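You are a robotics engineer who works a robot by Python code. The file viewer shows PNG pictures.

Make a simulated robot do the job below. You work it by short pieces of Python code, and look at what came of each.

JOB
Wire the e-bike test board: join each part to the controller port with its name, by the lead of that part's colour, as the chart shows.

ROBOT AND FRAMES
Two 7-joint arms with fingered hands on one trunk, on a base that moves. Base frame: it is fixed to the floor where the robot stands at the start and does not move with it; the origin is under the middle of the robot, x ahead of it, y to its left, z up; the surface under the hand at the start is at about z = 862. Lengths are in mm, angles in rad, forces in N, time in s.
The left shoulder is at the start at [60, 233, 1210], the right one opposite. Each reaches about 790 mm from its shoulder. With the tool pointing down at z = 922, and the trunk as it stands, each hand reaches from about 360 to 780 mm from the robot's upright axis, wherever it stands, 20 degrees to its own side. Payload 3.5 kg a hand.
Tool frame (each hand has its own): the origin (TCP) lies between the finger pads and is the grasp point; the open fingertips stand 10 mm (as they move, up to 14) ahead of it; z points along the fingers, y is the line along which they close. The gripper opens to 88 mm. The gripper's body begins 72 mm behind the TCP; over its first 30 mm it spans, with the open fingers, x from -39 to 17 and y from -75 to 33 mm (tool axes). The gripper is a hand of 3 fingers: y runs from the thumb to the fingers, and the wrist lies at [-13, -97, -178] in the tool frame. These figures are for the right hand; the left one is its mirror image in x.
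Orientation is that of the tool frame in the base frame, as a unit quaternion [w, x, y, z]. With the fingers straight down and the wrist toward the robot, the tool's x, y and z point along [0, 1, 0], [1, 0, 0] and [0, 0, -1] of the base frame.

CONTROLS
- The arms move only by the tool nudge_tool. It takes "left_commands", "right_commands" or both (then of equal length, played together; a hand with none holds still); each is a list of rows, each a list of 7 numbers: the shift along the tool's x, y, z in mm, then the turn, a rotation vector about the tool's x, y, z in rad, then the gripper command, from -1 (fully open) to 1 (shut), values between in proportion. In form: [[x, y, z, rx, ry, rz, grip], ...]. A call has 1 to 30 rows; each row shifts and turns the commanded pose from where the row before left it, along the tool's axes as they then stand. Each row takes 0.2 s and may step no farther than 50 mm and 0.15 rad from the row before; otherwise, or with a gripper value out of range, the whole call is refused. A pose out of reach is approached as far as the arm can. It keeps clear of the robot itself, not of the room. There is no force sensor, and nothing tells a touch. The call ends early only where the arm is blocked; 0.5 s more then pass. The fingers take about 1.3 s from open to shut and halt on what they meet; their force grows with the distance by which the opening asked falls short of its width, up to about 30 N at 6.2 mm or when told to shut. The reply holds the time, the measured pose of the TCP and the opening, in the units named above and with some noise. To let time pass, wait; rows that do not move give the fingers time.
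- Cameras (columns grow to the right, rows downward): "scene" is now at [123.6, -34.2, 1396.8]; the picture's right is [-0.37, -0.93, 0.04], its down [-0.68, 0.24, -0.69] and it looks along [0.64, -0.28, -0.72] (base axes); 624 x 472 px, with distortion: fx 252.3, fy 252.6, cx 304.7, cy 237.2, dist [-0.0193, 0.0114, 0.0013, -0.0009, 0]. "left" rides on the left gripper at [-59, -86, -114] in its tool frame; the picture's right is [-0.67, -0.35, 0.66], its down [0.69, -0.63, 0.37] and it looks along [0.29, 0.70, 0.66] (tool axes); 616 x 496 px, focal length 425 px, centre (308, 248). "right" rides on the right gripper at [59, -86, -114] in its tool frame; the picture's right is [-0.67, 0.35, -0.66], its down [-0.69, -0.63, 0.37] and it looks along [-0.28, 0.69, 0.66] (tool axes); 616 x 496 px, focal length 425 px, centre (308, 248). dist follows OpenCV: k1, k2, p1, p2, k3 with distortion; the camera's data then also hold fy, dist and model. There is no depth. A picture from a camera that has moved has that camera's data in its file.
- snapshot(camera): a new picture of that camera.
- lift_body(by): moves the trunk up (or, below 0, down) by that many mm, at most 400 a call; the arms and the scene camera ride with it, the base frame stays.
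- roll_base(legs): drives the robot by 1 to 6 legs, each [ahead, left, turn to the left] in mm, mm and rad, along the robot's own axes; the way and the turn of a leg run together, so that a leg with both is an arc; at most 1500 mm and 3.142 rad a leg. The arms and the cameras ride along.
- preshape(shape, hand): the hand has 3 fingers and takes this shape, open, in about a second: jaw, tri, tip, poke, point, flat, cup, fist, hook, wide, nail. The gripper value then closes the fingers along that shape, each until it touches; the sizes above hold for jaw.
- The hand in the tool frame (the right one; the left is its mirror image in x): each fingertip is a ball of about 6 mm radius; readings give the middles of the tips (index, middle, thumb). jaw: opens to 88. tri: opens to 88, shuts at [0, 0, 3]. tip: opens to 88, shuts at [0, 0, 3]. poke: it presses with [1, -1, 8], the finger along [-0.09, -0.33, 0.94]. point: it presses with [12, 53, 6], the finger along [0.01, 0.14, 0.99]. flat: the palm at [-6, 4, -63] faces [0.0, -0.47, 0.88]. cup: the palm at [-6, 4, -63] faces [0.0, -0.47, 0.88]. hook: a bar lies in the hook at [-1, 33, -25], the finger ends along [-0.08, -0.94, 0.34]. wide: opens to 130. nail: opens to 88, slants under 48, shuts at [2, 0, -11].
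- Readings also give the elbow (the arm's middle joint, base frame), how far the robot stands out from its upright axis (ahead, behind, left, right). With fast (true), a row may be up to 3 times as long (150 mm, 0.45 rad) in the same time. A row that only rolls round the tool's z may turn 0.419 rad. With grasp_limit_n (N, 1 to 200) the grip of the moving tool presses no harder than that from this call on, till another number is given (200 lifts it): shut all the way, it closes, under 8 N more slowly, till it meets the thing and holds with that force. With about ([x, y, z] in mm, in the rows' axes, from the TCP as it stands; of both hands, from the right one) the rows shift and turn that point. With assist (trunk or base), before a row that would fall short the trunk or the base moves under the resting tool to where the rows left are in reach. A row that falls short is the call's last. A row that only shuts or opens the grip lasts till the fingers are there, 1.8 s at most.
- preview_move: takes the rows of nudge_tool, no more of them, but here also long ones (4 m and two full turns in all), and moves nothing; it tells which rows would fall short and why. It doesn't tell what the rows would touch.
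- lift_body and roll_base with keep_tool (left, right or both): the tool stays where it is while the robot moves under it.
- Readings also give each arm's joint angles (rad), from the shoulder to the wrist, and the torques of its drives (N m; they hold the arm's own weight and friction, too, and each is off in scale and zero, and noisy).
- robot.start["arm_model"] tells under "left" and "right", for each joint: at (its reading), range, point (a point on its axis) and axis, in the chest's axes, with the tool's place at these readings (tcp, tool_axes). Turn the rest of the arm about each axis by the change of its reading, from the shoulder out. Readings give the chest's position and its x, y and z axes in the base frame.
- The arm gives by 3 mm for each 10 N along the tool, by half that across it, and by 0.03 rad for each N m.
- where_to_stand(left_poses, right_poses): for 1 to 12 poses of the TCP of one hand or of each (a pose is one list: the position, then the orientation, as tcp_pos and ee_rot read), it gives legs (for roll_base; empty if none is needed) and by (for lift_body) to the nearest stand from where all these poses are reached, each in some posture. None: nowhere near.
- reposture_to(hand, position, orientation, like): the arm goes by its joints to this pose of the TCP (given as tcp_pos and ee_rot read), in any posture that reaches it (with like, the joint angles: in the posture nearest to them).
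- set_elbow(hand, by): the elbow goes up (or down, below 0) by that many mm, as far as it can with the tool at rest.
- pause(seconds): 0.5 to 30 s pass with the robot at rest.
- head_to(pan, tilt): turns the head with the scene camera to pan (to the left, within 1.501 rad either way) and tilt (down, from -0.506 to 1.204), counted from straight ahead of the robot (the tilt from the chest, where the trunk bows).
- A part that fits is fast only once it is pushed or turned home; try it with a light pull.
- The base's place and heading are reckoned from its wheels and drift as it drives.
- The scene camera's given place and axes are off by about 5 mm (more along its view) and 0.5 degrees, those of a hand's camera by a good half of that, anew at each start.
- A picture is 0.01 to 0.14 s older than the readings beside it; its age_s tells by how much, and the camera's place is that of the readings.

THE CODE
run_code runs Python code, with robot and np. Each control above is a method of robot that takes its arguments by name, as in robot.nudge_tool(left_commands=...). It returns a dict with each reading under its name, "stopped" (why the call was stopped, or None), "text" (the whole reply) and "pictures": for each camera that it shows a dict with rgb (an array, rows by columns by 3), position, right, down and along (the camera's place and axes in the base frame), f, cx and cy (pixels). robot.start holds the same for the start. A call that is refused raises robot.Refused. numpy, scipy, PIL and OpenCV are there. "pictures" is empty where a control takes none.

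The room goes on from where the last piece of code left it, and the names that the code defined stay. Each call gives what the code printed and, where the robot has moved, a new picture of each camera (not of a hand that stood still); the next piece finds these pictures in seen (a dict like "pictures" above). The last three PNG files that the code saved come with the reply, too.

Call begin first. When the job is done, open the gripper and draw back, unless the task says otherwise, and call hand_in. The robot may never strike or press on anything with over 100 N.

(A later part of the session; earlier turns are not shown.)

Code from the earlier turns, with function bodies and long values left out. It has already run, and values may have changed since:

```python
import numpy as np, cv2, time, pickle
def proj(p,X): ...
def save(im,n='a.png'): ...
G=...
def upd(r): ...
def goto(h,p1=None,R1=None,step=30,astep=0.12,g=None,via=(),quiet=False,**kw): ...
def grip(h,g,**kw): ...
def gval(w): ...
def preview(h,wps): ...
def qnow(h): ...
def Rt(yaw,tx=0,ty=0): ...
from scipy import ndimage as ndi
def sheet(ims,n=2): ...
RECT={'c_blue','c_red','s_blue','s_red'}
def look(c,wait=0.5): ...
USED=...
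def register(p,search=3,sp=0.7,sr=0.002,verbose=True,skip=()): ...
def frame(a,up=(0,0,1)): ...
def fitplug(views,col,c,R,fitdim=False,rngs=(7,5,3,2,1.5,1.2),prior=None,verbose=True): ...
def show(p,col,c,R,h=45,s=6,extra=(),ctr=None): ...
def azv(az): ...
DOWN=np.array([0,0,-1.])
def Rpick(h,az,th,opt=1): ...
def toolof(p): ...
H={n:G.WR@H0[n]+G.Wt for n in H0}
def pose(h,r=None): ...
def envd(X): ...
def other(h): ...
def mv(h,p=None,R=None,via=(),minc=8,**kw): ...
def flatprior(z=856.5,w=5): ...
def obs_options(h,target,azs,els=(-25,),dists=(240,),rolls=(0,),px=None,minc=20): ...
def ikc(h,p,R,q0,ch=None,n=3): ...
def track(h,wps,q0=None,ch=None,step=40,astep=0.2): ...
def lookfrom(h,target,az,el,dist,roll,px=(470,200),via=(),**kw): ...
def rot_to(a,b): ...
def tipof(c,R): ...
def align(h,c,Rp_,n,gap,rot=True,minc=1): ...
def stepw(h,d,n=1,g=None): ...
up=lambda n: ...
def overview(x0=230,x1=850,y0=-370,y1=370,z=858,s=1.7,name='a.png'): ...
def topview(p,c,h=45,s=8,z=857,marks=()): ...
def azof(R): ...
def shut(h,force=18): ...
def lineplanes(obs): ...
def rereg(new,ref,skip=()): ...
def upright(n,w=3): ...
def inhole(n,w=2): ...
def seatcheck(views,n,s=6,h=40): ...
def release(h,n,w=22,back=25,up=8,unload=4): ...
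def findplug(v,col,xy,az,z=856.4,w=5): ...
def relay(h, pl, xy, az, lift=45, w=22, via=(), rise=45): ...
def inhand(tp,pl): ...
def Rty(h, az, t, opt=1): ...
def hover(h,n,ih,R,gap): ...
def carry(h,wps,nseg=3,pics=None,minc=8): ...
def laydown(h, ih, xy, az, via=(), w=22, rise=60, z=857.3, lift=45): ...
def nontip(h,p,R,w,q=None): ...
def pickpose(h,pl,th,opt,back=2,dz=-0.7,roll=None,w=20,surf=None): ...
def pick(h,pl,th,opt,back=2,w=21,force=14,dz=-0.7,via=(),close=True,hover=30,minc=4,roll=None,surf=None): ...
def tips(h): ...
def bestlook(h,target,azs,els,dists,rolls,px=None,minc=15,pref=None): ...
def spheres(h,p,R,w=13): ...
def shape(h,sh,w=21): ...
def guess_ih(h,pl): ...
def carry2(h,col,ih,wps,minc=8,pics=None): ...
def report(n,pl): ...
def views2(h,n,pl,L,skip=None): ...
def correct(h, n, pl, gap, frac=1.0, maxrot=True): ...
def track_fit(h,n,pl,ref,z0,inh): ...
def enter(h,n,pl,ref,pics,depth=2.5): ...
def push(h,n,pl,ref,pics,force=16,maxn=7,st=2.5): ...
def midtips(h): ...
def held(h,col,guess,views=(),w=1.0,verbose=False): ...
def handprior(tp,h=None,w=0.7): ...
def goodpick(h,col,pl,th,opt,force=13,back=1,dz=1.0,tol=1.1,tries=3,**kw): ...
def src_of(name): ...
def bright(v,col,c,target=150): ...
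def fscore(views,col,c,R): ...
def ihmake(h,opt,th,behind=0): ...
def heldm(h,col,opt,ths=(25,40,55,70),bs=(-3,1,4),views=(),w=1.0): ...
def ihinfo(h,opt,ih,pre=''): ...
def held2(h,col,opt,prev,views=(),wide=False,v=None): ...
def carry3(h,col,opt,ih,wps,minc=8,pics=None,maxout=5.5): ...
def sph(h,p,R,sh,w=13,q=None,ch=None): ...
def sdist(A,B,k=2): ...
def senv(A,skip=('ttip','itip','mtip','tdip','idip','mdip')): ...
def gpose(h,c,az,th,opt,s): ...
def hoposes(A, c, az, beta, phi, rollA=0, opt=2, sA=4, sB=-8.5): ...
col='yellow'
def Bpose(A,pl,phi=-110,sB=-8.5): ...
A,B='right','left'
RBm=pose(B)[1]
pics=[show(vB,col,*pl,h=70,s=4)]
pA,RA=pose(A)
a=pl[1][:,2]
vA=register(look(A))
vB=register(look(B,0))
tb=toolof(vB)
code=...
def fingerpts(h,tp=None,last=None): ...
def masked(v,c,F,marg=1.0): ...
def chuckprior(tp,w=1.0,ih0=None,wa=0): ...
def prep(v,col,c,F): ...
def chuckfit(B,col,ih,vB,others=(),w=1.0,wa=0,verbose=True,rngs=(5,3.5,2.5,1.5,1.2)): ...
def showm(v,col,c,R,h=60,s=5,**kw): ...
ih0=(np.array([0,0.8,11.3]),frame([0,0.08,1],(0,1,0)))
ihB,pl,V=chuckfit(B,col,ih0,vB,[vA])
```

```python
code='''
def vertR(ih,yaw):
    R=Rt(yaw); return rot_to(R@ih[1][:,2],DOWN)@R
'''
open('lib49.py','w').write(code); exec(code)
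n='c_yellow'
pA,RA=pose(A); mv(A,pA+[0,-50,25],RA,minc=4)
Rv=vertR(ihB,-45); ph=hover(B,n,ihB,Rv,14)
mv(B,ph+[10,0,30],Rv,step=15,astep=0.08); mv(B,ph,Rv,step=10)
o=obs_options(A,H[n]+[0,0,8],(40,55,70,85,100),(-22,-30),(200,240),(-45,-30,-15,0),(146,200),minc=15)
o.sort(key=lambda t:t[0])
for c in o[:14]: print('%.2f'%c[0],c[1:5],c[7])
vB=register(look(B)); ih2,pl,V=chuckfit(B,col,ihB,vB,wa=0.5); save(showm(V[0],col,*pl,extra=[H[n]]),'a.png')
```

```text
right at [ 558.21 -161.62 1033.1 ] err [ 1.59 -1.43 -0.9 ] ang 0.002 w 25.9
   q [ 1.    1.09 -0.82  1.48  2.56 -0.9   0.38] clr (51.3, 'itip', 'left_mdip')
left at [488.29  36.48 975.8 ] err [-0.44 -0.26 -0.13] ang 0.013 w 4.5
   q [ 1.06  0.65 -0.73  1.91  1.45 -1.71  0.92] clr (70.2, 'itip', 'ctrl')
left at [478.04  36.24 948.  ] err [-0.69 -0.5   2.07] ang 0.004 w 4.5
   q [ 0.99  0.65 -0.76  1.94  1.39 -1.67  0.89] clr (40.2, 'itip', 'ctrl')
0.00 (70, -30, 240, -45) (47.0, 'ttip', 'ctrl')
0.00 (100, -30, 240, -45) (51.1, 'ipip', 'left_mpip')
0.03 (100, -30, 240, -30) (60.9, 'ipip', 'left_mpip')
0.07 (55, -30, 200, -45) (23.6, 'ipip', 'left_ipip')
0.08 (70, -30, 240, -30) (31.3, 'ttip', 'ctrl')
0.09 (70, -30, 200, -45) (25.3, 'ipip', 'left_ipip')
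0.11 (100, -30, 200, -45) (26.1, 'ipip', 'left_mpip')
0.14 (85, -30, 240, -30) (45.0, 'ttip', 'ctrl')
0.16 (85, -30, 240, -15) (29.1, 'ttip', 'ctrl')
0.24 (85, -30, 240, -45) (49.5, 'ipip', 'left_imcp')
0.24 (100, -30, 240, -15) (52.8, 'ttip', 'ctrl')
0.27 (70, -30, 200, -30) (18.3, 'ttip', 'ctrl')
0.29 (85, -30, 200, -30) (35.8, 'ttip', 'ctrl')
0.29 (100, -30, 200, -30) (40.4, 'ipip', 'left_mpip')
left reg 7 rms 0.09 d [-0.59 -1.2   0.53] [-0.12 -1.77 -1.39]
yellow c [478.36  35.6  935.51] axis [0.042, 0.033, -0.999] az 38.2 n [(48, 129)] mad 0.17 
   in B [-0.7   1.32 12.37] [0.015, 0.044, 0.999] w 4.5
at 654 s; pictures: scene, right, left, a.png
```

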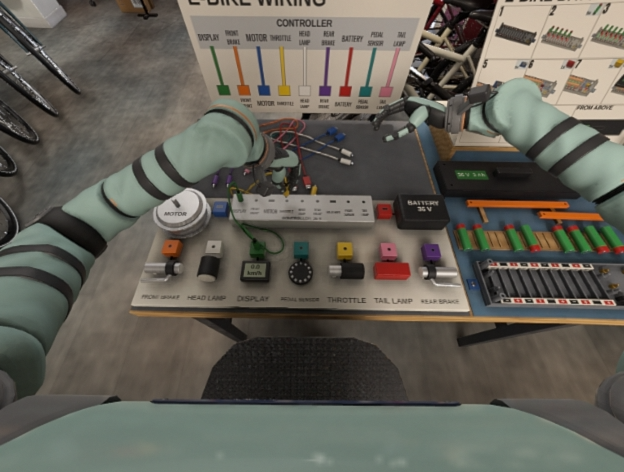

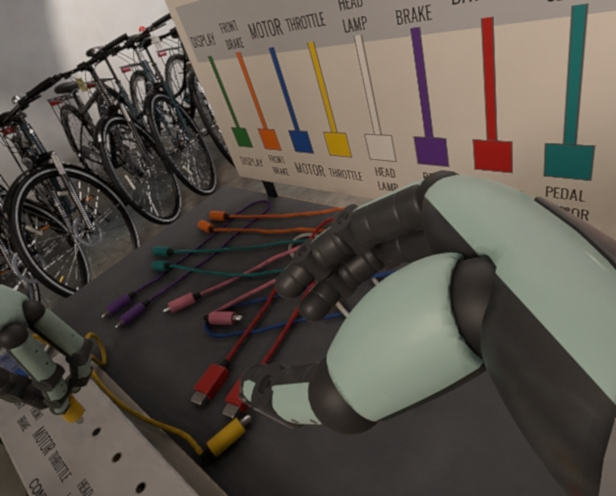

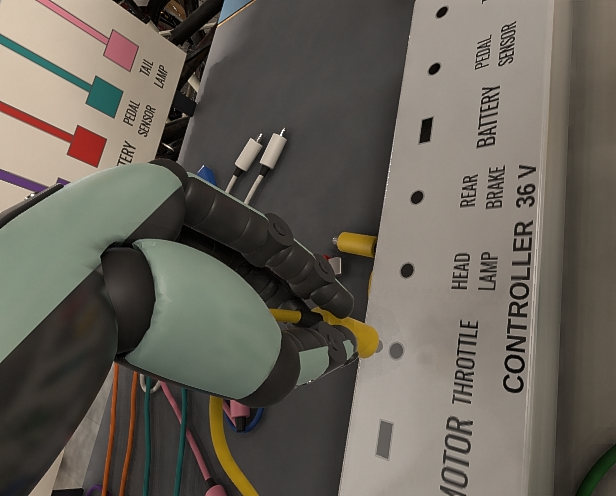

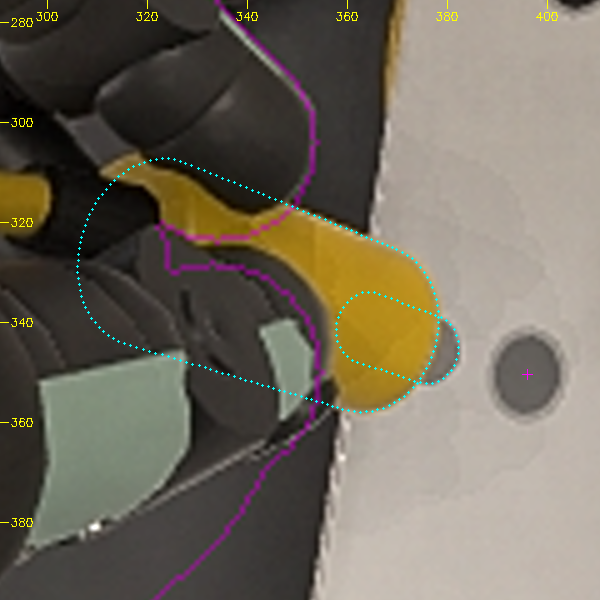

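```python
vA=lookfrom(A,H[n]+[0,0,8],72,-29,230,-40,px=(146,200))
vB=register(look(B,0),skip=[n])
ihB,pl,V=chuckfit(B,col,ih2,vB,[vA]); report(n,pl)
save(sheet([showm(x,col,*pl,extra=[H[n]]) for x in V],2),'a.png')
```

```text
q [ 0.94  0.87 -0.85  1.73  1.8  -0.72 -0.27]
right reg 6 rms 0.15 d [1.13 0.16 0.43] [ 2.38  0.76 -0.17]
left reg 5 rms 0.05 d [-0.57 -1.12  0.52] [ 0.28 -1.66 -1.55]
yellow c [479.68  35.66 934.86] axis [-0.034, 0.053, -0.998] az 122.2 n [(47, 132), (63, 115)] mad 0.26 
   in B [-0.01  2.48 12.97] [-0.023, -0.025, 0.999] w 4.5
tip-hole [-1.07  0.77 16.29] lean 3.6 [-0.03  0.05] xdir 44.7
at 657 s; pictures: scene, right, a.png
```

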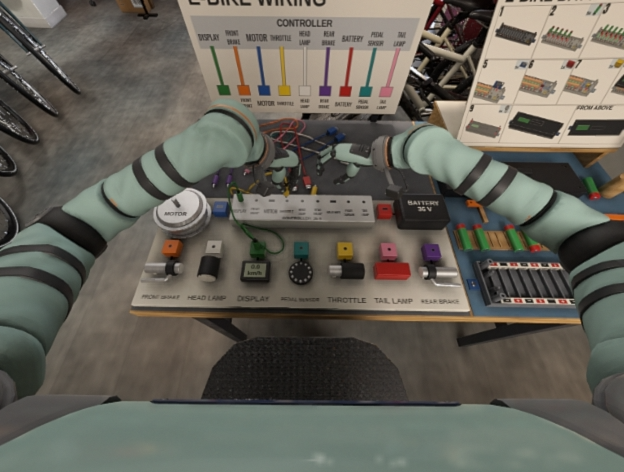

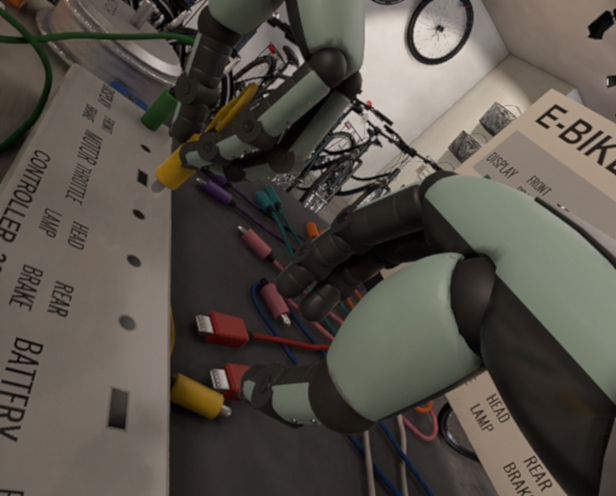

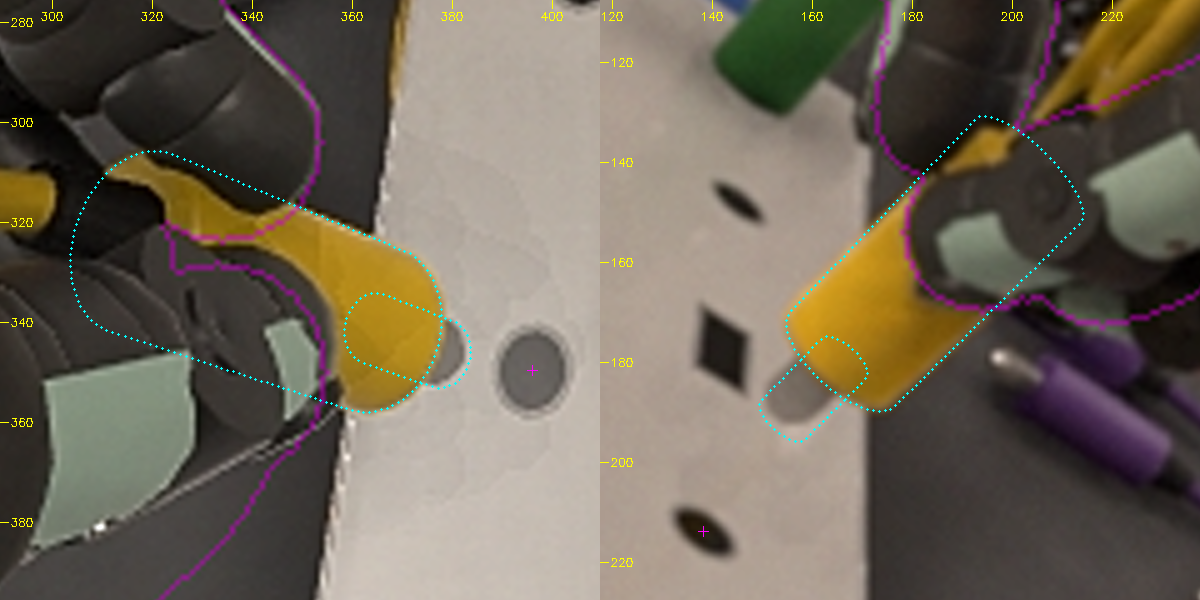

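```python
code='''
def chuckprior(tp,w=1.0,ih0=None,wa=0):
    t,R=tp
    def f(c,Rp_):
        cl=R.T@(c-t); a=R.T@Rp_[:,2]; x=cl+a*(3-cl[2])/a[2]; r=np.r_[(x[:2]-[0,1.5])*w*0.6,a[:2]*3]
        if ih0 is not None: r=np.r_[r,(a-ih0[1][:,2])[:2]*wa*20,(cl-ih0[0])*wa*0.5]
        return r
    return f
def meas(B,n,ih,ref,pics=None,wa=1.0,wait=0.5):
    col=n[2:]; L=rereg(look(ref['cam'],wait),ref,[n]); vB=register(look(B,0),skip=[n],verbose=False)
    ih,pl,V=chuckfit(B,col,ih,vB,[L],wa=wa,verbose=False,rngs=(4,2.5,1.5,1.2)); e=tipof(*pl)-H[n]
    xd=(np.degrees(np.arctan2(pl[1][1,0],pl[1][0,0]))%180)-90
    print('tip-hole',e.round(1),'gap %.1f lean'%(pl[0][2]-14-H[n][2]),np.degrees(pl[1][:2,2]).round(1),('turn %.1f'%xd if n in RECT else ''),'ih',ih[0].round(1),'z %.1f w %.1f'%(pose(B)[0][2],G.last[B+'_grip_width']))
    if pics is not None: pics+=[showm(x,col,*pl,h=40,s=4,extra=[H[n]]) for x in V]
    G.ihB=ih; G.plB=pl; G.V=V
    return ih,pl,e
def pics2(pics,name='a.png'):
    a=pics[0::2]; b=pics[1::2]; k=5; rows=[]
    for i in range(0,len(a),k): 
        z=[np.zeros_like(a[0])]*((k-len(a[i:i+k])) if len(a)>k else 0); rows+=a[i:i+k]+z+b[i:i+k]+z
    save(sheet(rows,min(k,len(a))),name)
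'''
open('lib50.py','w').write(code); exec(code)
pics=[]; ref=vA
correct(B,n,pl,6,frac=0.6)
ihB,pl,e=meas(B,n,ihB,ref,pics,wa=0.3)
stepw(B,[-e[0],-e[1],2.2-e[2]],2)
ihB,pl,e=meas(B,n,ihB,ref,pics,wa=0.5)
pics2(pics)
```

```text
tip-hole [0.7 0.9 5.7] gap 14.2 lean [-1.3  0. ]  ih [ 0.4  2.7 13.3] z 938.2 w 3.4
tip-hole [-0.4 -0.9  1.8] gap 10.3 lean [ 1.3 -0.3]  ih [ 0.   2.1 12.9] z 932.4 w 3.4
at 659 s; pictures: scene, left, a.png
```

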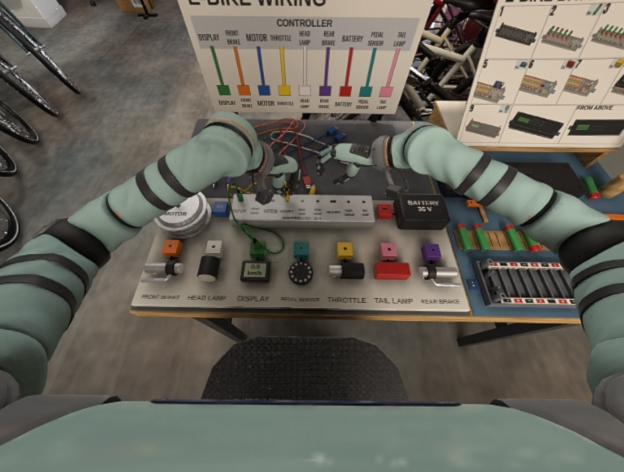

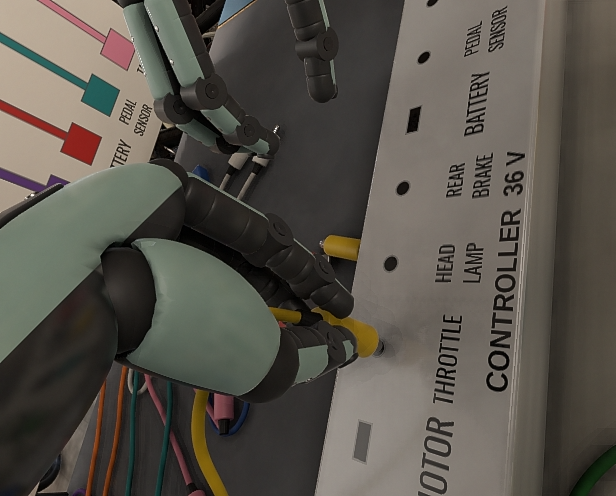

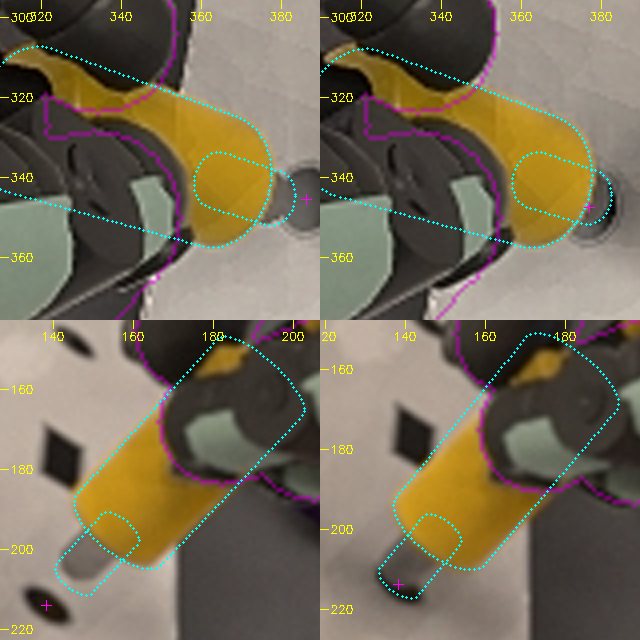

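```python
code='''
def press(B,n,ih,pl,ref,pics,st=2.5,maxn=7,maxover=9):
    z0=pose(B)[0][2]; zc=z0; g0=pl[0][2]-14-H[n][2]; cmd=0
    for k in range(maxn):
        e=tipof(*pl)-H[n]; gap=pl[0][2]-14-H[n][2]; top=(pl[0]-H[n])[:2]
        d=np.r_[np.clip(-(e[:2] if e[2]>-1.5 else top)*0.7,-1.2,1.2),-st]; stepw(B,d,2); cmd+=st
        ih,pl,e=meas(B,n,ih,ref,pics,wa=0.5); gap=pl[0][2]-14-H[n][2]; G.over=cmd-(z0-pose(B)[0][2]); lost=cmd-(g0-gap)
        print('      over %.1f lost %.1f'%(G.over,lost))
        if gap<0.3 or G.last[B+'_grip_width']<1.0 or lost>maxover or pl[1][2,2]>-0.985: break
        if e[2]>-0.8 and lost>2.5: print('on the rim'); break
    return ih,pl
'''
open('lib51.py','w').write(code); exec(code)
pics=[]
ihB,pl=press(B,n,ihB,pl,ref,pics)
pics2(pics)
```

```text
tip-hole [ 0.7 -0.3 -0.1] gap 8.4 lean [-0.6  0.4]  ih [ 0.8  3.1 13.3] z 930.9 w 3.4
      over 1.0 lost 0.6
tip-hole [ 1.1 -0.5 -0.9] gap 7.6 lean [2.7 0.2]  ih [-0.2  2.1 13. ] z 931.4 w 3.3
      over 4.0 lost 2.3
tip-hole [ 1.  -0.6 -2.3] gap 6.2 lean [4.6 0.3]  ih [ 0.2  2.6 12.8] z 929.6 w 2.9
      over 4.7 lost 3.4
tip-hole [ 1.2 -0.7 -3.9] gap 4.5 lean [3.4 0.2]  ih [-0.1  2.4 12.3] z 927.5 w 4.3
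      over 5.1 lost 4.3
tip-hole [ 1.1 -0.7 -4.8] gap 3.7 lean [ 2.8 -0.5]  ih [-0.3  2.8 12. ] z 924.8 w 4.5
      over 4.9 lost 5.9
tip-hole [ 1.1 -0.4 -8.5] gap 0.0 lean [ 2.7 -0. ]  ih [-0.3  3.  12. ] z 923.1 w 4.0
      over 5.7 lost 4.7
at 667 s; pictures: scene, left, a.png
```

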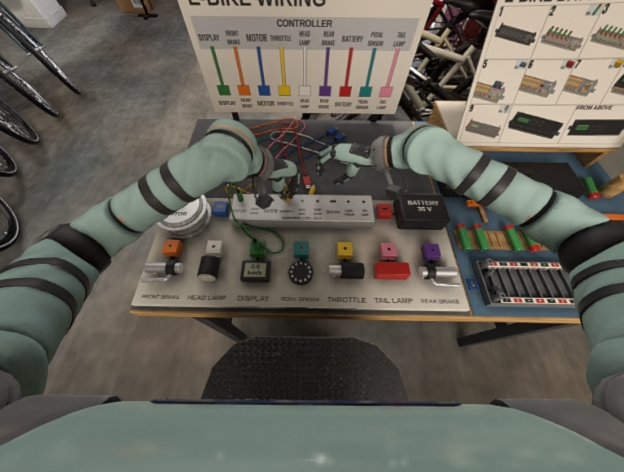

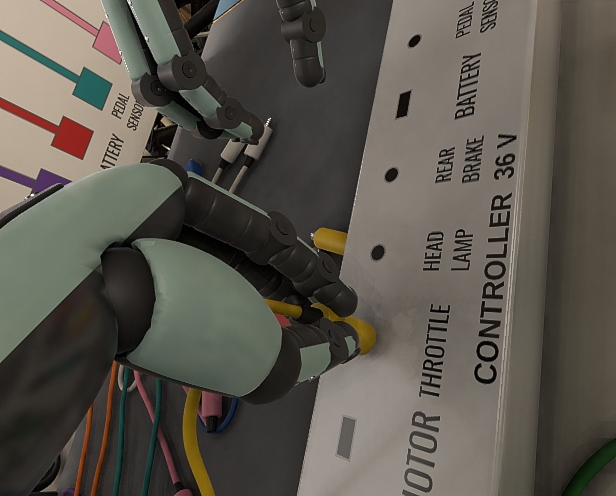

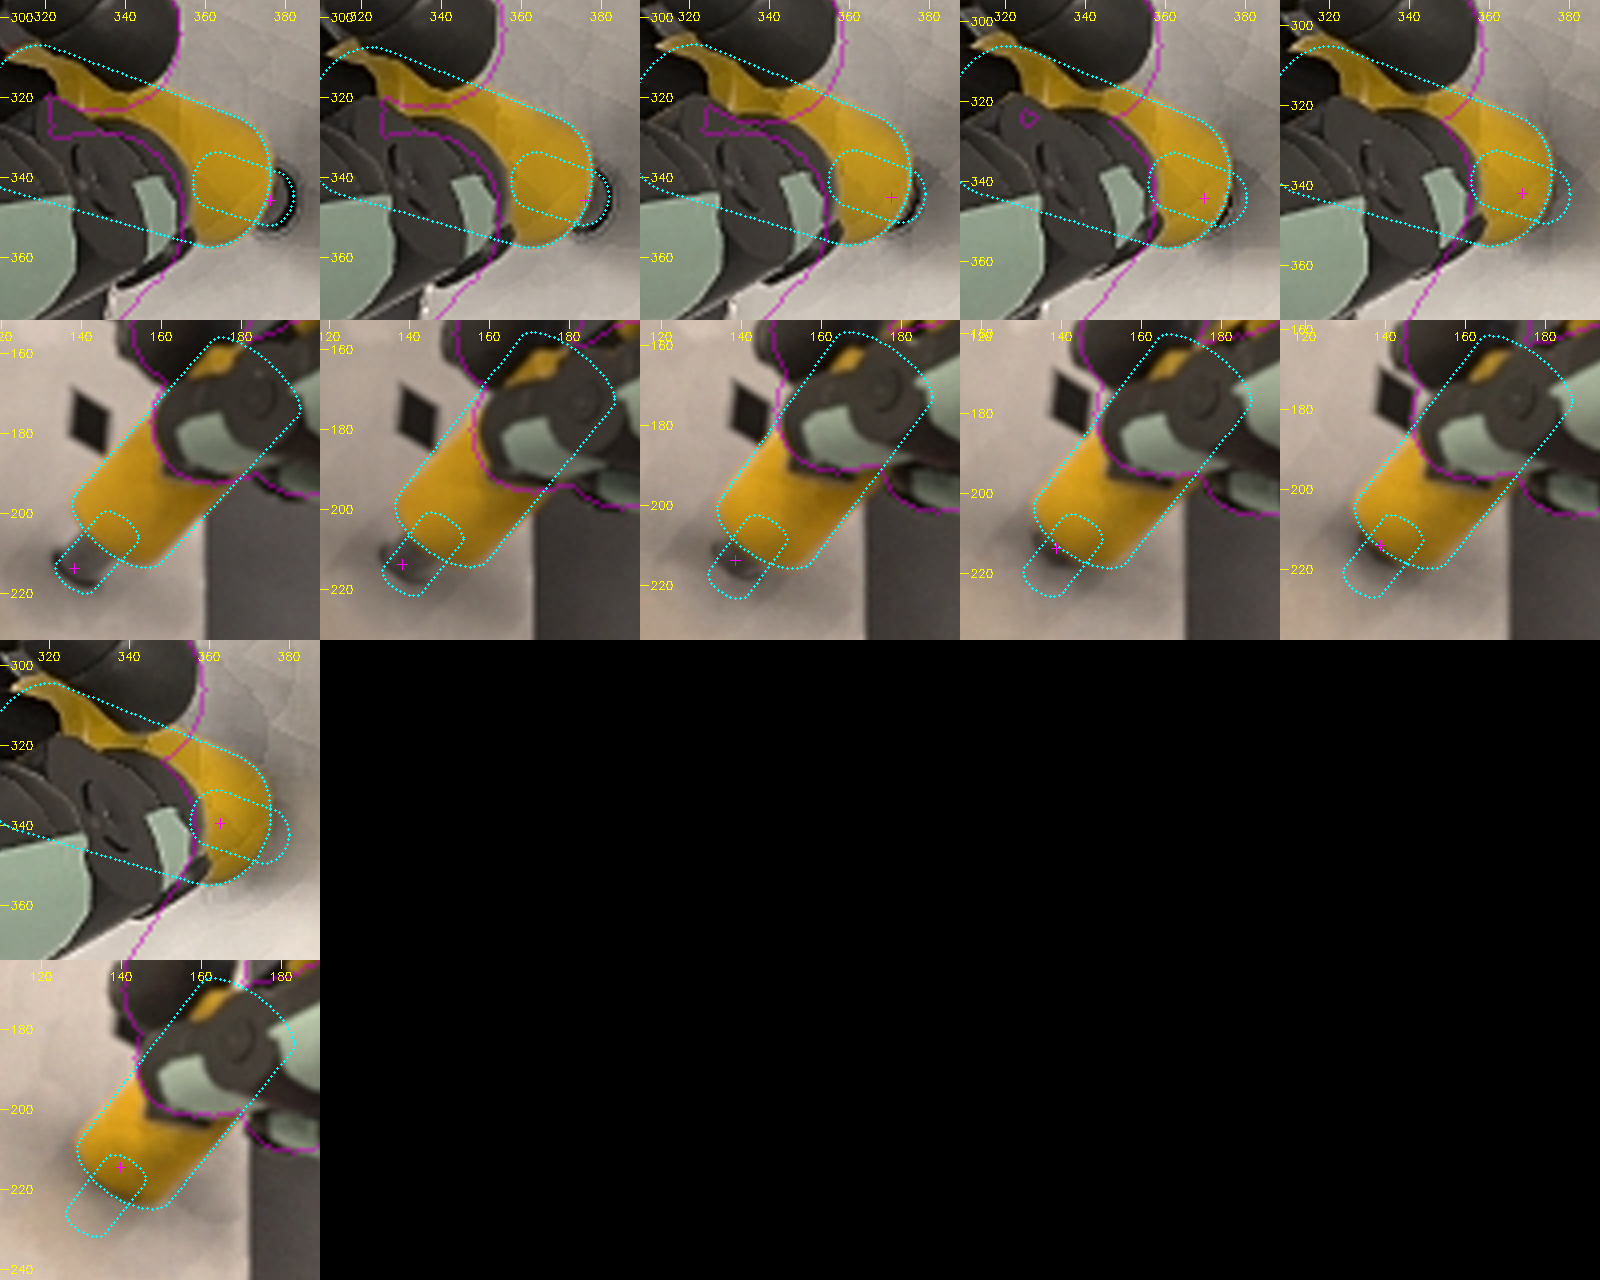

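```python
code='''
def letgo(B,n,ref,more=1.5,w=30,up=60,side=(0,0,0)):
    stepw(B,[0,0,-more],2); upd(robot.pause(seconds=0.5))
    stepw(B,[0,0,more+max(0,min(G.over,6))-1.5],2); grip(B,gval(w)); USED.add(n); p,R=pose(B)
    goto(B,p+[0,0,15],R,step=6,quiet=True); vB=register(look(B),verbose=False); L=rereg(look(ref['cam'],0),ref,[n]); F=[fingerpts(B,toolof(vB))]
    c=H[n]+[0,0,14]; ims=seatcheck([prep(x,n[2:],c,F) for x in(vB,L)],n,s=4)
    goto(B,p+np.array([0,0,up])+R@np.array(side,float),R,step=12,quiet=True)
    return ims
'''
open('lib52.py','w').write(code); exec(code)
ims=letgo(B,n,ref,side=(-25,0,0)); save(sheet(ims,2),'b.png')
mv(B,[450,230,1070],Rt(-60,0,0)); mv(A,[520,-250,1050],Rt(40,0,10)); sc=overview()
```

```text
yellow c [479.96  35.96 909.61] axis [0.01, 0.006, -1.0] az 31.1 n [(106, 120), (100, 110)] mad 0.38 
c_yellow seat gap -0.51
left at [ 449.98  230.44 1072.6 ] err [-0.02  0.44  2.6 ] ang 0.004 w 31.6
   q [ 0.83  1.18 -0.25  1.96  2.19 -1.73  0.31] clr (46.5, 'mtip', 'rel_c_yellow')
right at [ 522.28 -247.72 1054.  ] err [2.28 2.28 4.  ] ang 0.003 w 26.1
   q [ 1.21  1.35 -0.9   1.74  2.14 -1.21  0.32] clr (46.4, 'ttip', 'ctrl')
at 678 s; pictures: scene, right, left, b.png, a.png
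```

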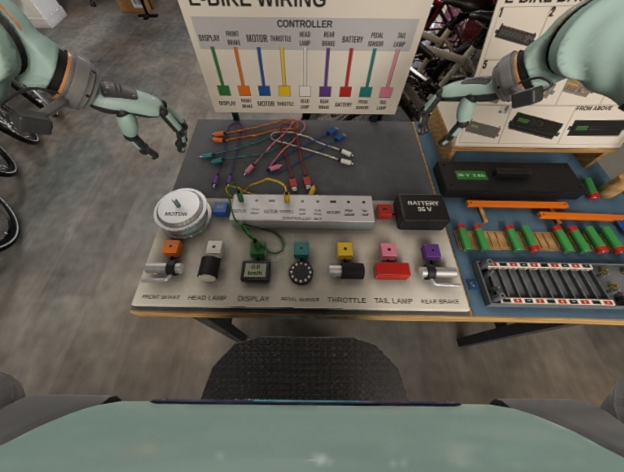

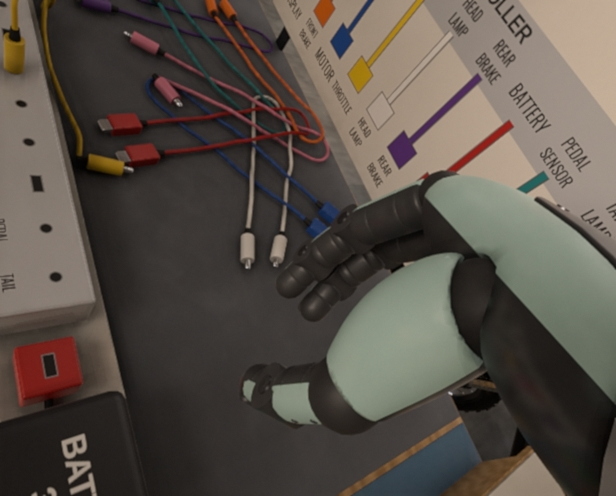

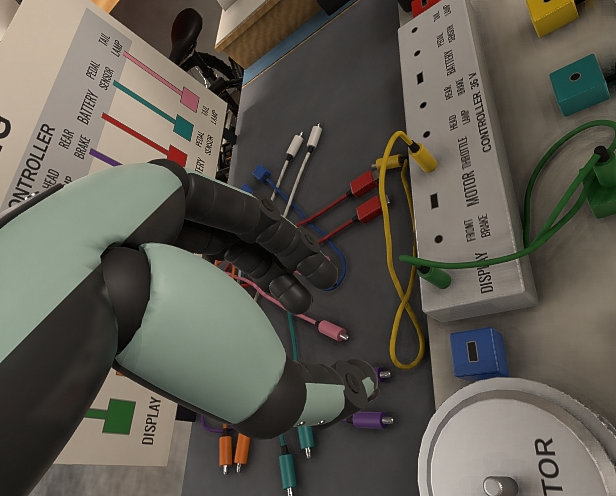

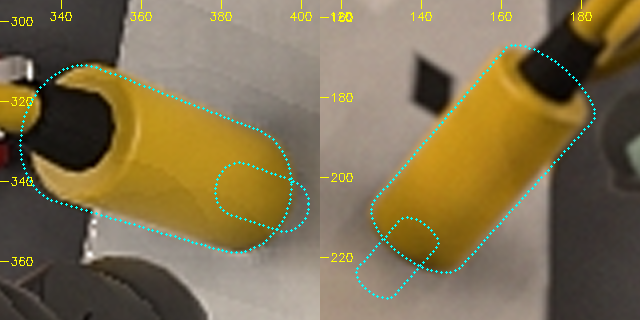

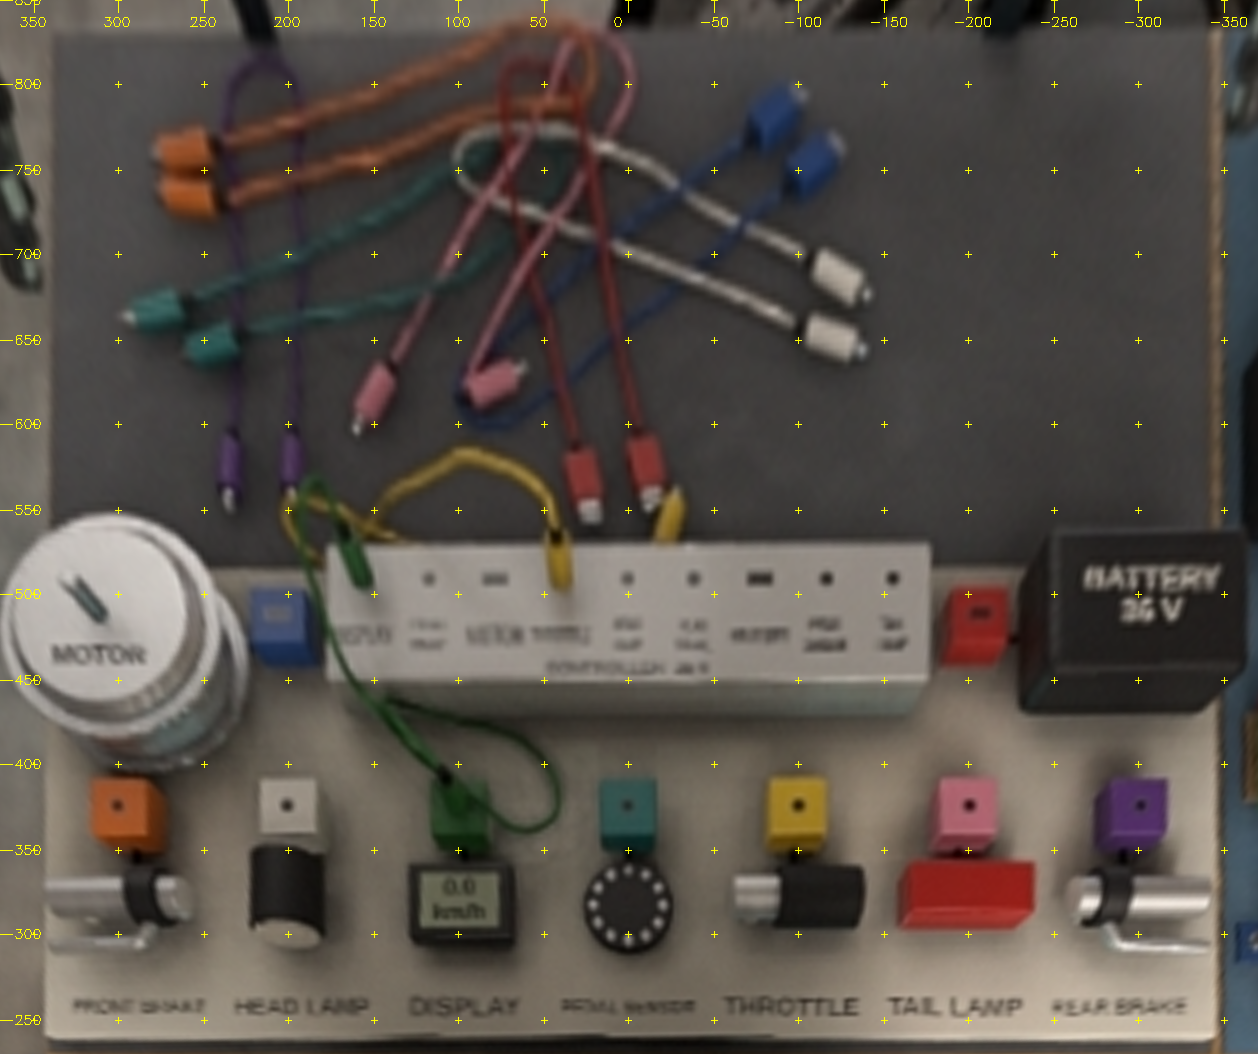

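```python
code='''
def peekpose(h,xy,az,opt,up=60,fw=40,th=0):
    R=Rpick(h,az,th,opt); m=1 if h=='right' else -1
    return np.array([xy[0],xy[1],857+up])-R[:,0]*m*fw,R
def findm(v,col,xy,az,r=8,da=15,z=856.6,F=None):
    c=np.array([xy[0],xy[1],z]); v=prep(v,col,c,F if F is not None else [fingerpts(v['cam'],toolof(v))]); best=[]
    for dx,dy in((0,0),(r,0),(-r,0),(0,r),(0,-r)):
        for d in((0,) if not da else(0,-da,da)):
            pl=fitplug([v],col,c+[dx,dy,0],frame(azv(az+d)),prior=flatprior(z,3),verbose=False,rngs=(8,5,3,1.5)); best.append((fscore([v],col,*pl),pl))
    best.sort(key=lambda t:-t[0]); pl=best[0][1]; print(col,'at',pl[0],'az %.1f'%azof(pl[1]),'sc',[round(b[0]) for b in best[:4]]); return pl,v
def around(v,h,pl,opt,s=3.8,w=25,hh=45,sc=6):
    R=Rpick(h,azof(pl[1]),0,opt); t=pl[0]+azv(azof(pl[1]))*s; e=w/2+6
    return topview(v,pl[0],hh,sc,854,[(t+R@[7,e,0],6),(t+R@[-7,e,0],6),(t+R@[0,-e,0],6)])
'''
open('lib53.py','w').write(code); exec(code)
A='right'; col='yellow'
p,R=peekpose(A,(537,-25),-15,2,up=75,fw=35); mv(A,p,R,via=[(p+[0,-60,60],R)])
v=register(look(A)); pl,v=findm(v,col,(537,-25),-15)
save(sheet([showm(v,col,*pl,h=55,s=5),around(v,A,pl,2)]),'a.png')
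```

```text
right at [572.35 -34.71 929.8 ] err [ 1.54 -0.65 -2.2 ] ang 0.003 w 26.1
   q [ 1.29  0.59 -1.    1.24  1.92 -1.24 -0.21] clr (70.6, 'ttip', 'ctrl')
right reg 2 rms 0.05 d [0.8  0.77 0.13] [ 1.11  0.69 -1.3 ]
yellow at [541.55 -23.2  856.68] az -14.7 sc [106, 106, 106, 106]
at 681 s; pictures: scene, right, a.png
```

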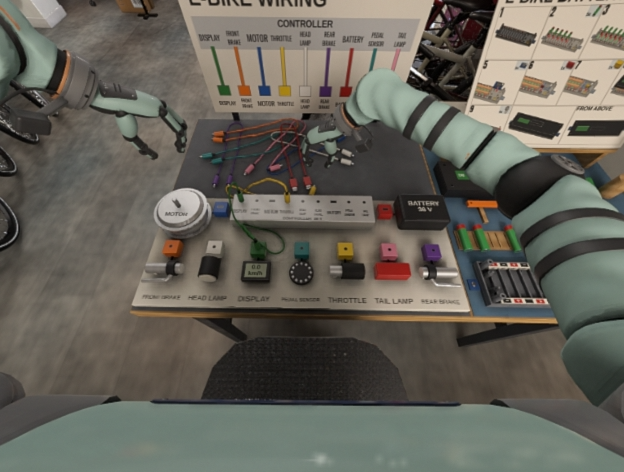

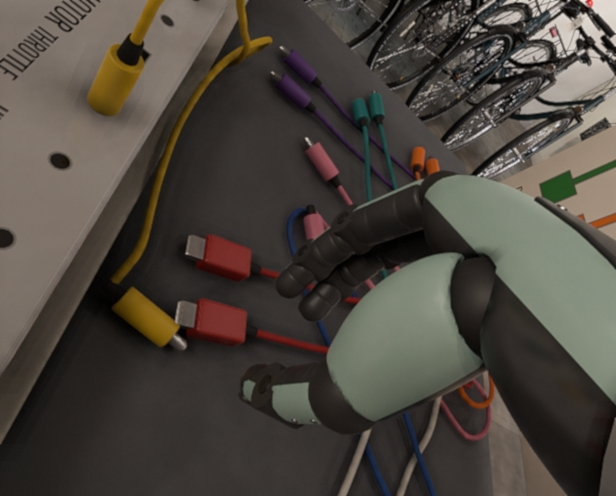

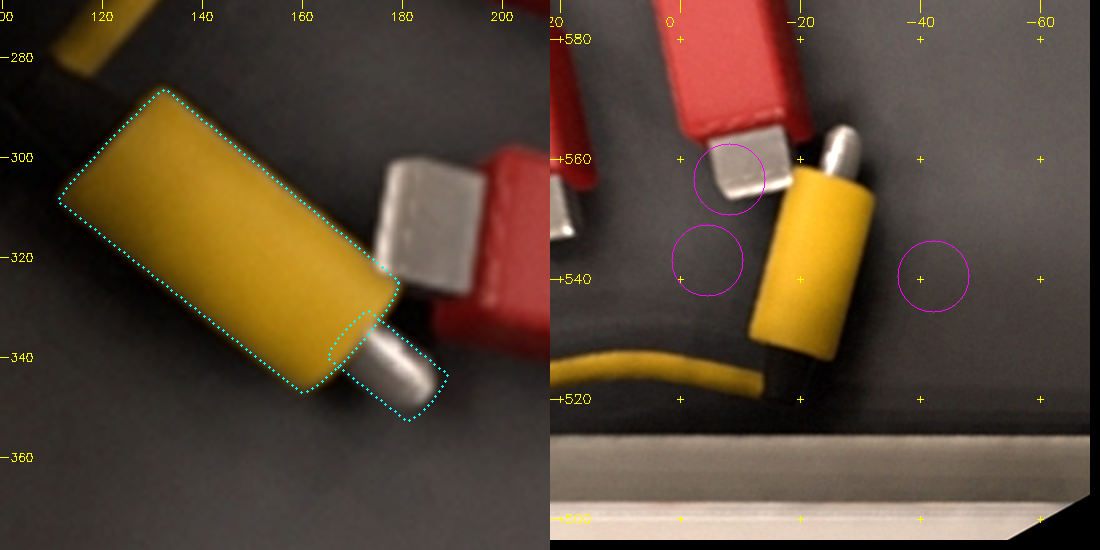

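```python
code='''
ZT=859.4
def tdown(h,pl,opt,s,w=25,via=(),minc=4,zt=None,hov=30):
    az=azof(pl[1]); R=Rpick(h,az,0,opt); p=pl[0]+azv(az)*s+R[:,1]*0.8; p[2]=zt or ZT
    c=nontip(h,p,R,w)
    if c[0][0]<minc: raise RuntimeError('pick clearance %s'%c)
    if abs(G.last[h+'_grip_width']-w)>2.5: grip(h,gval(w))
    mv(h,p+[0,0,hov],R,via=via,minc=minc,quiet=True)
    t=preview(h,[(p,R)])['text']
    if not t.startswith('every'): raise RuntimeError(t[:300])
    goto(h,p+[0,0,16],R,step=8,quiet=True); e1=pose(h)[0]-p-[0,0,16]
    stepw(h,-e1*0.7+[0,0,-8],2); e2=pose(h)[0]-p-[0,0,8]; e=(e2+e1*0.3)/2
    stepw(h,-e+[0,0,-8],3); print('down err',pose(h)[0]-p,qnow(h))
def atmat(h,col,pl,pics=None):
    v=look(h); tp=toolof(v); t,R=tp; z=t[2]-3.2; c=np.array([pl[0][0],pl[0][1],z]); v=prep(v,col,c,[fingerpts(h,tp)]); best=[]
    for d in((0,0,0),(3,0,0),(-3,0,0),(0,3,0),(0,-3,0)):
        q=fitplug([v],col,c+R@np.array(d,float),frame(azv(azof(pl[1]))),prior=flatprior(z,2),verbose=False,rngs=(7,4,2.5,1.5)); best.append((fscore([v],col,*q),q))
    best.sort(key=lambda x:-x[0]); q=best[0][1]; cl=R.T@(q[0]-t); a=R.T@q[1][:,2]
    print('   at mat: c',cl,'skew %.1f'%np.degrees(np.arcsin(a[1])),'s %.1f'%(-cl@a),'sc %d'%best[0][0])
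    if pics is not None: pics.append(showm(v,col,*q,h=55,s=3))
    return q,cl,a
def tclose(h,col,pl,s=3.8,force=11,pics=None):
    for k in range(3):
        q,cl,a=atmat(h,col,pl,pics); R=pose(h)[1]; d=cl+a*s-[0,-1,cl[2]]; d[2]=0; pl=q
        if abs(d[0])<1.1 and abs(d[1])<2.5: break
        if np.linalg.norm(d)>12: raise RuntimeError('far off')
        stepw(h,[0,0,2.5],1); stepw(h,R@d,2); stepw(h,[0,0,-2.5],2)
    shut(h,force); p,R=pose(h); m=1 if h=='right' else -1
    ih=(np.array([cl[0],-2.0,2.8]),frame([np.sign(a[0]),0,0],(0,0,-1)))
    return ih,pl
def triprior(tp):
    t,R=tp
    def f(c,Rp_):
        cl=R.T@(c-t); a=R.T@Rp_[:,2]; return np.r_[(cl[1]+1.9)*1.5,(cl[2]-2.7)*0.1,a[1]*25,a[2]*3,(R.T@Rp_[:,1])[1]*20]
    return f
def heldA(h,col,ih,pics=None,wait=0.5,others=()):
    v=register(look(h,wait),verbose=False); tp=toolof(v); t,R=tp; c0=t+R@ih[0]; v=prep(v,col,c0,[fingerpts(h,tp)]); best=[]
    for d in(0,2.5,-2.5):
        q=fitplug([v]+list(others),col,c0+R[:,0]*d,R@ih[1],prior=triprior(tp),verbose=False,rngs=(5,3,2,1.5)); best.append((fscore([v],col,*q),q))
    best.sort(key=lambda x:-x[0]); q=best[0][1]; ih=(R.T@(q[0]-t),R.T@q[1])
    print('   in A',ih[0].round(1),ih[1][:,2].round(2).tolist(),'sc %d w %.1f'%(best[0][0],G.last[h+'_grip_width']))
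    if pics is not None: pics.append(showm(v,col,*q,h=55,s=3))
    if G.last[h+'_grip_width']<3: raise RuntimeError('lost')
    return ih,q,v
def tlay(h,ih,xy,az,lift=40,via=(),w=24,opt=2):
    p,R=pose(h); Rn=Rpick(h,az,0,opt); pn=np.array([xy[0],xy[1],0.])-Rn@ih[0]; pn[2]=ZT+0.6
    if p[2]<ZT+lift-5: goto(h,[p[0],p[1],ZT+lift],R,step=10,quiet=True)
    mv(h,pn+[0,0,lift],Rn,via=via,step=15,astep=0.08,minc=4,quiet=True)
    goto(h,pn+[0,0,8],Rn,step=10,quiet=True); goto(h,pn,Rn,step=4,quiet=True); grip(h,gval(w)); stepw(h,[0,0,-0.6])
    return np.array([xy[0],xy[1],856.6]),frame(azv(az))
'''
open('lib54.py','w').write(code); exec(code)
pics=[]
tdown(A,pl,2,-5,w=22); ih,pl=tclose(A,col,pl,s=-4.5,pics=pics)
stepw(A,[0,0,12],3); ih,q,v=heldA(A,col,ih,pics)
pl=tlay(A,ih,(580,-125),-55)
q,cl,a=atmat(A,col,pl,pics)
save(sheet(pics,5),'a.png')
```

```text
down err [-0.08 -1.87  1.5 ] [ 1.16  0.59 -1.07  1.35  1.75 -1.07 -0.19]
   at mat: c [-4.57  0.61  3.03] skew -0.1 s -4.6 sc 60
width 6.8 [[7.2, 8.0, 4.2], [-6.7, 10.6, 2.6], [1.0, -11.5, 2.7]]
   in A [-5.3 -2.   3.7] [-0.99, 0.0, -0.13] sc 24 w 6.9
   at mat: c [-2.15  0.55  3.1 ] skew -7.4 s -2.1 sc 72
at 698 s; pictures: scene, right, a.png
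```

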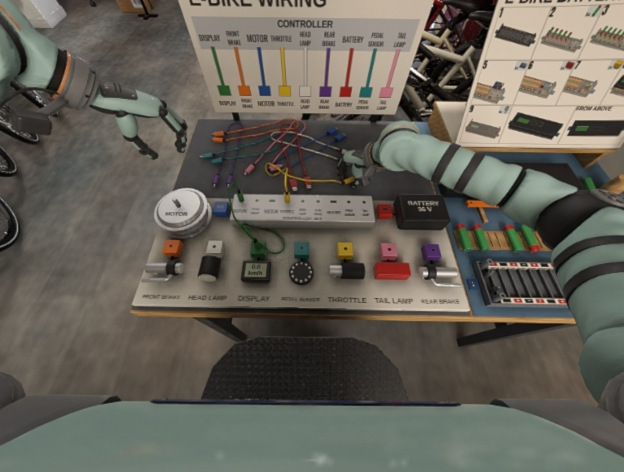

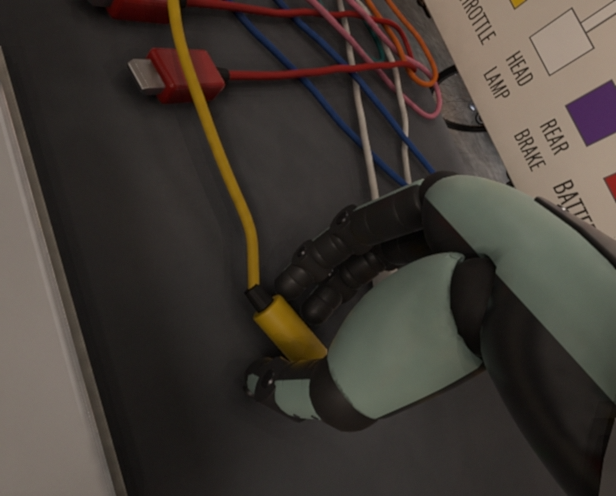

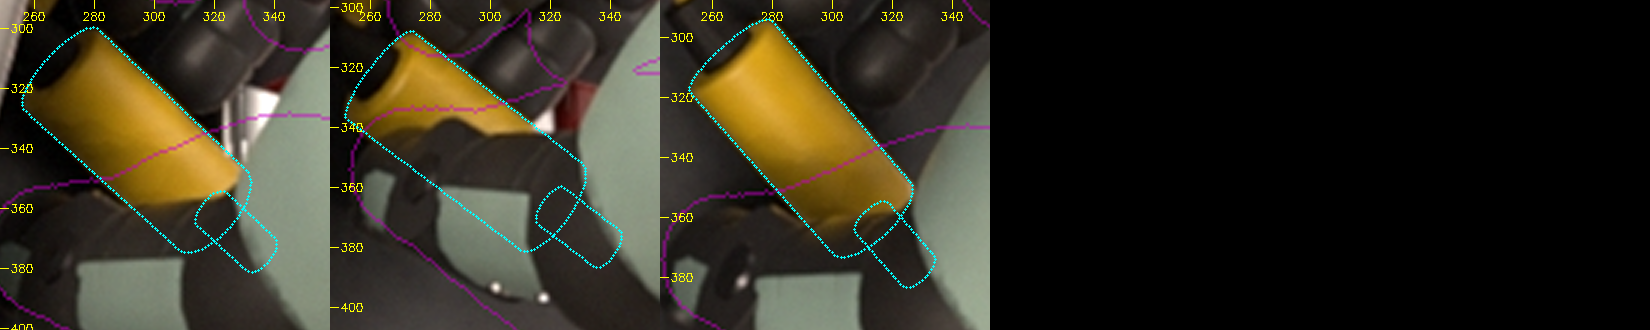

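```python
code='''
def fingerpts(h,tp=None,last=None):
    last=last or G.last; t,R=tp or pose(h,last); ft=np.array(last[h+'_fingertips'],float); w=last[h+'_grip_width']; m=1 if h=='right' else -1
    X=[];r=[]; e=(w-13)/2
    ch=[[(ft[2],6.3),((0,-23-1.0*e,-16),7.5),((2*m,-34-.6*e,-42),12)],[(ft[0],6.3),((8*m,18+.8*e,-11),7),((9*m,26+.5*e,-30),8)]]
    if last[h+'_shape']=='tri': ch.append([(ft[1],6.3),((-7.5*m,18+.8*e,-11),7),((-8*m,26+.5*e,-30),8)])
    for c in ch:
        for (a,ra),(b,rb) in zip(c,c[1:]):
            for s in np.linspace(0,1,7): X.append(np.array(a)*(1-s)+np.array(b)*s); r.append(ra*(1-s)+rb*s)
    return t+np.array(X)@R.T,np.array(r)
def masked(v,c,F,marg=1.0,dm=3):
    M=np.zeros(v['rgb'].shape[:2],np.uint8); dc=np.linalg.norm(c-v['position'])
    for X,r in F:
        d=(X-v['position'])@v['along']; D=np.linalg.norm(X-v['position'],axis=1); uv=proj(v,X)
        for u,di,Di,ri in zip(uv,d,D,r):
            if 20<di and Di<dc+dm and (Di<dc-8 or ri<6.5): cv2.circle(M,(int(round(u[0])),int(round(u[1]))),int(round((ri+marg)*v['f']/di)),1,-1)
    q=dict(v); q['mask']=M>0; return q
def to_pass(A,col,opt,ih,wps,pics=None,minc=8):
    for c,az,b in wps:
        (p,R),_=hoposes(A,c,az,b,-110,opt=opt); mv(A,p,R,step=15,astep=0.08,quiet=True,minc=minc); print(pose(A)[0].round(),end=''); ih,pl,v=heldA(A,col,ih,pics)
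    print('   q',qnow(A)); G.ihA=ih; G.plA=pl; G.vA=v
    return ih,pl,v
'''
open('lib55.py','w').write(code); exec(code)
pics=[]
ih,pl=tclose(A,col,q,s=4.2,pics=pics)
stepw(A,[0,0,12],3); ih,q,v=heldA(A,col,ih,pics)
try:
    ih,pl,vA=to_pass(A,col,2,ih,[([575,-120,930],-60,15),([540,-70,1005],-70,62)],pics)
finally: save(sheet(pics,5),'a.png')
```

```text
at mat: c [-2.11  0.44  3.11] skew -7.5 s -2.0 sc 84
   at mat: c [3.41 0.08 2.95] skew -7.8 s 3.4 sc 106
width 2.5 [[7.2, 5.4, 4.3], [-7.5, 6.1, 2.8], [-1.2, -14.7, 3.2]]
   in A [ 4.3 -2.4  7. ] [-1.0, 0.02, 0.02] sc 55 w 2.4
Traceback (most recent call last):
  File "code128", line 27, in <module>
    stepw(A,[0,0,12],3); ih,q,v=heldA(A,col,ih,pics)
                                ~~~~~^^^^^^^^^^^^^^^
RuntimeError: lost
at 704 s; pictures: scene, right
```

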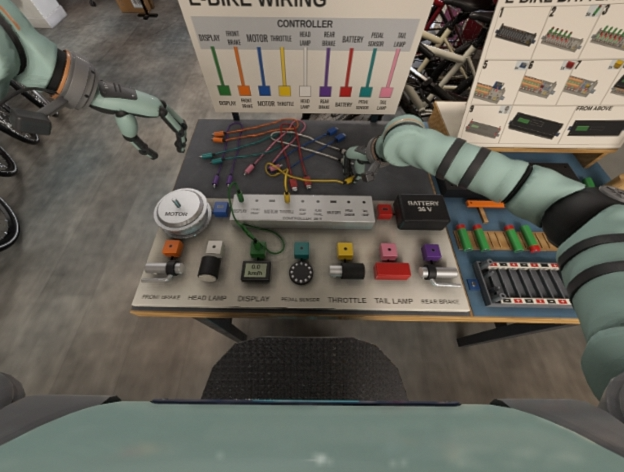

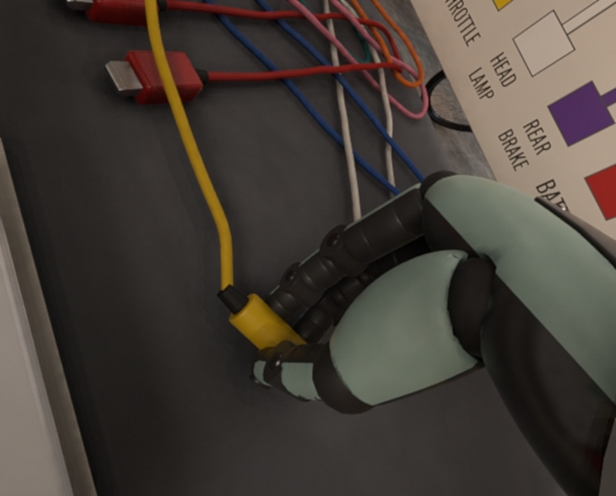

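```python
code='''
def tipgap(h):
    ft=np.array(G.last[h+'_fingertips']); return (ft[0,1]+ft[1,1])/2-ft[2,1],((ft[0,1]+ft[1,1])/2+ft[2,1])/2
def triprior(tp,ym=-1.9):
    t,R=tp
    def f(c,Rp_):
        cl=R.T@(c-t); a=R.T@Rp_[:,2]; return np.r_[(cl[1]-ym)*1.2,(cl[2]-2.7)*0.15,a[1]*25,a[2]*3,(R.T@Rp_[:,1])[1]*20]
    return f
def heldA(h,col,ih,pics=None,wait=0.5,others=()):
    m0=tipgap(h); v=register(look(h,wait),verbose=False); tp=toolof(v); t,R=tp; g,ym=(np.array(m0)+tipgap(h))/2
    c0=t+R@np.array([ih[0][0],ym,ih[0][2]]); v=prep(v,col,c0,[fingerpts(h,tp)]); best=[]
    for d in((0,0,0),(2.5,0,0),(-2.5,0,0),(0,0,2.5),(0,0,-2.5)):
        q=fitplug([v]+list(others),col,c0+R@np.array(d,float),R@ih[1],prior=triprior(tp,ym),verbose=False,rngs=(5,3,2,1.5)); best.append((fscore([v],col,*q),q))
    best.sort(key=lambda x:-x[0]); q=best[0][1]; ih=(R.T@(q[0]-t),R.T@q[1])
    print('   in A',ih[0].round(1),ih[1][:,2].round(2).tolist(),'sc %d gap %.1f mid %.1f'%(best[0][0],g,ym))
    if pics is not None: pics.append(showm(v,col,*q,h=55,s=3))
    if g<16: raise RuntimeError('lost')
    return ih,q,v
'''
open('lib56.py','w').write(code); exec(code)
pics=[]
ih,q,v=heldA(A,col,ih,pics); ih,q,v=heldA(A,col,ih,pics,wait=2); print(tips(A))
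save(showm(v,col,*q,h=60,s=6),'a.png')
```

```text
in A [ 4.3 -3.7  5.3] [-1.0, 0.02, -0.02] sc 63 gap 20.2 mid -2.8
   in A [ 4.6 -3.5  5.7] [-1.0, 0.01, -0.04] sc 46 gap 20.1 mid -2.8
w 3.2 i [7.5 6.9 4.2] m [-7.1  7.4  3.2] t [ -1.4 -12.5   2.9]
at 706 s; pictures: scene, a.png
```

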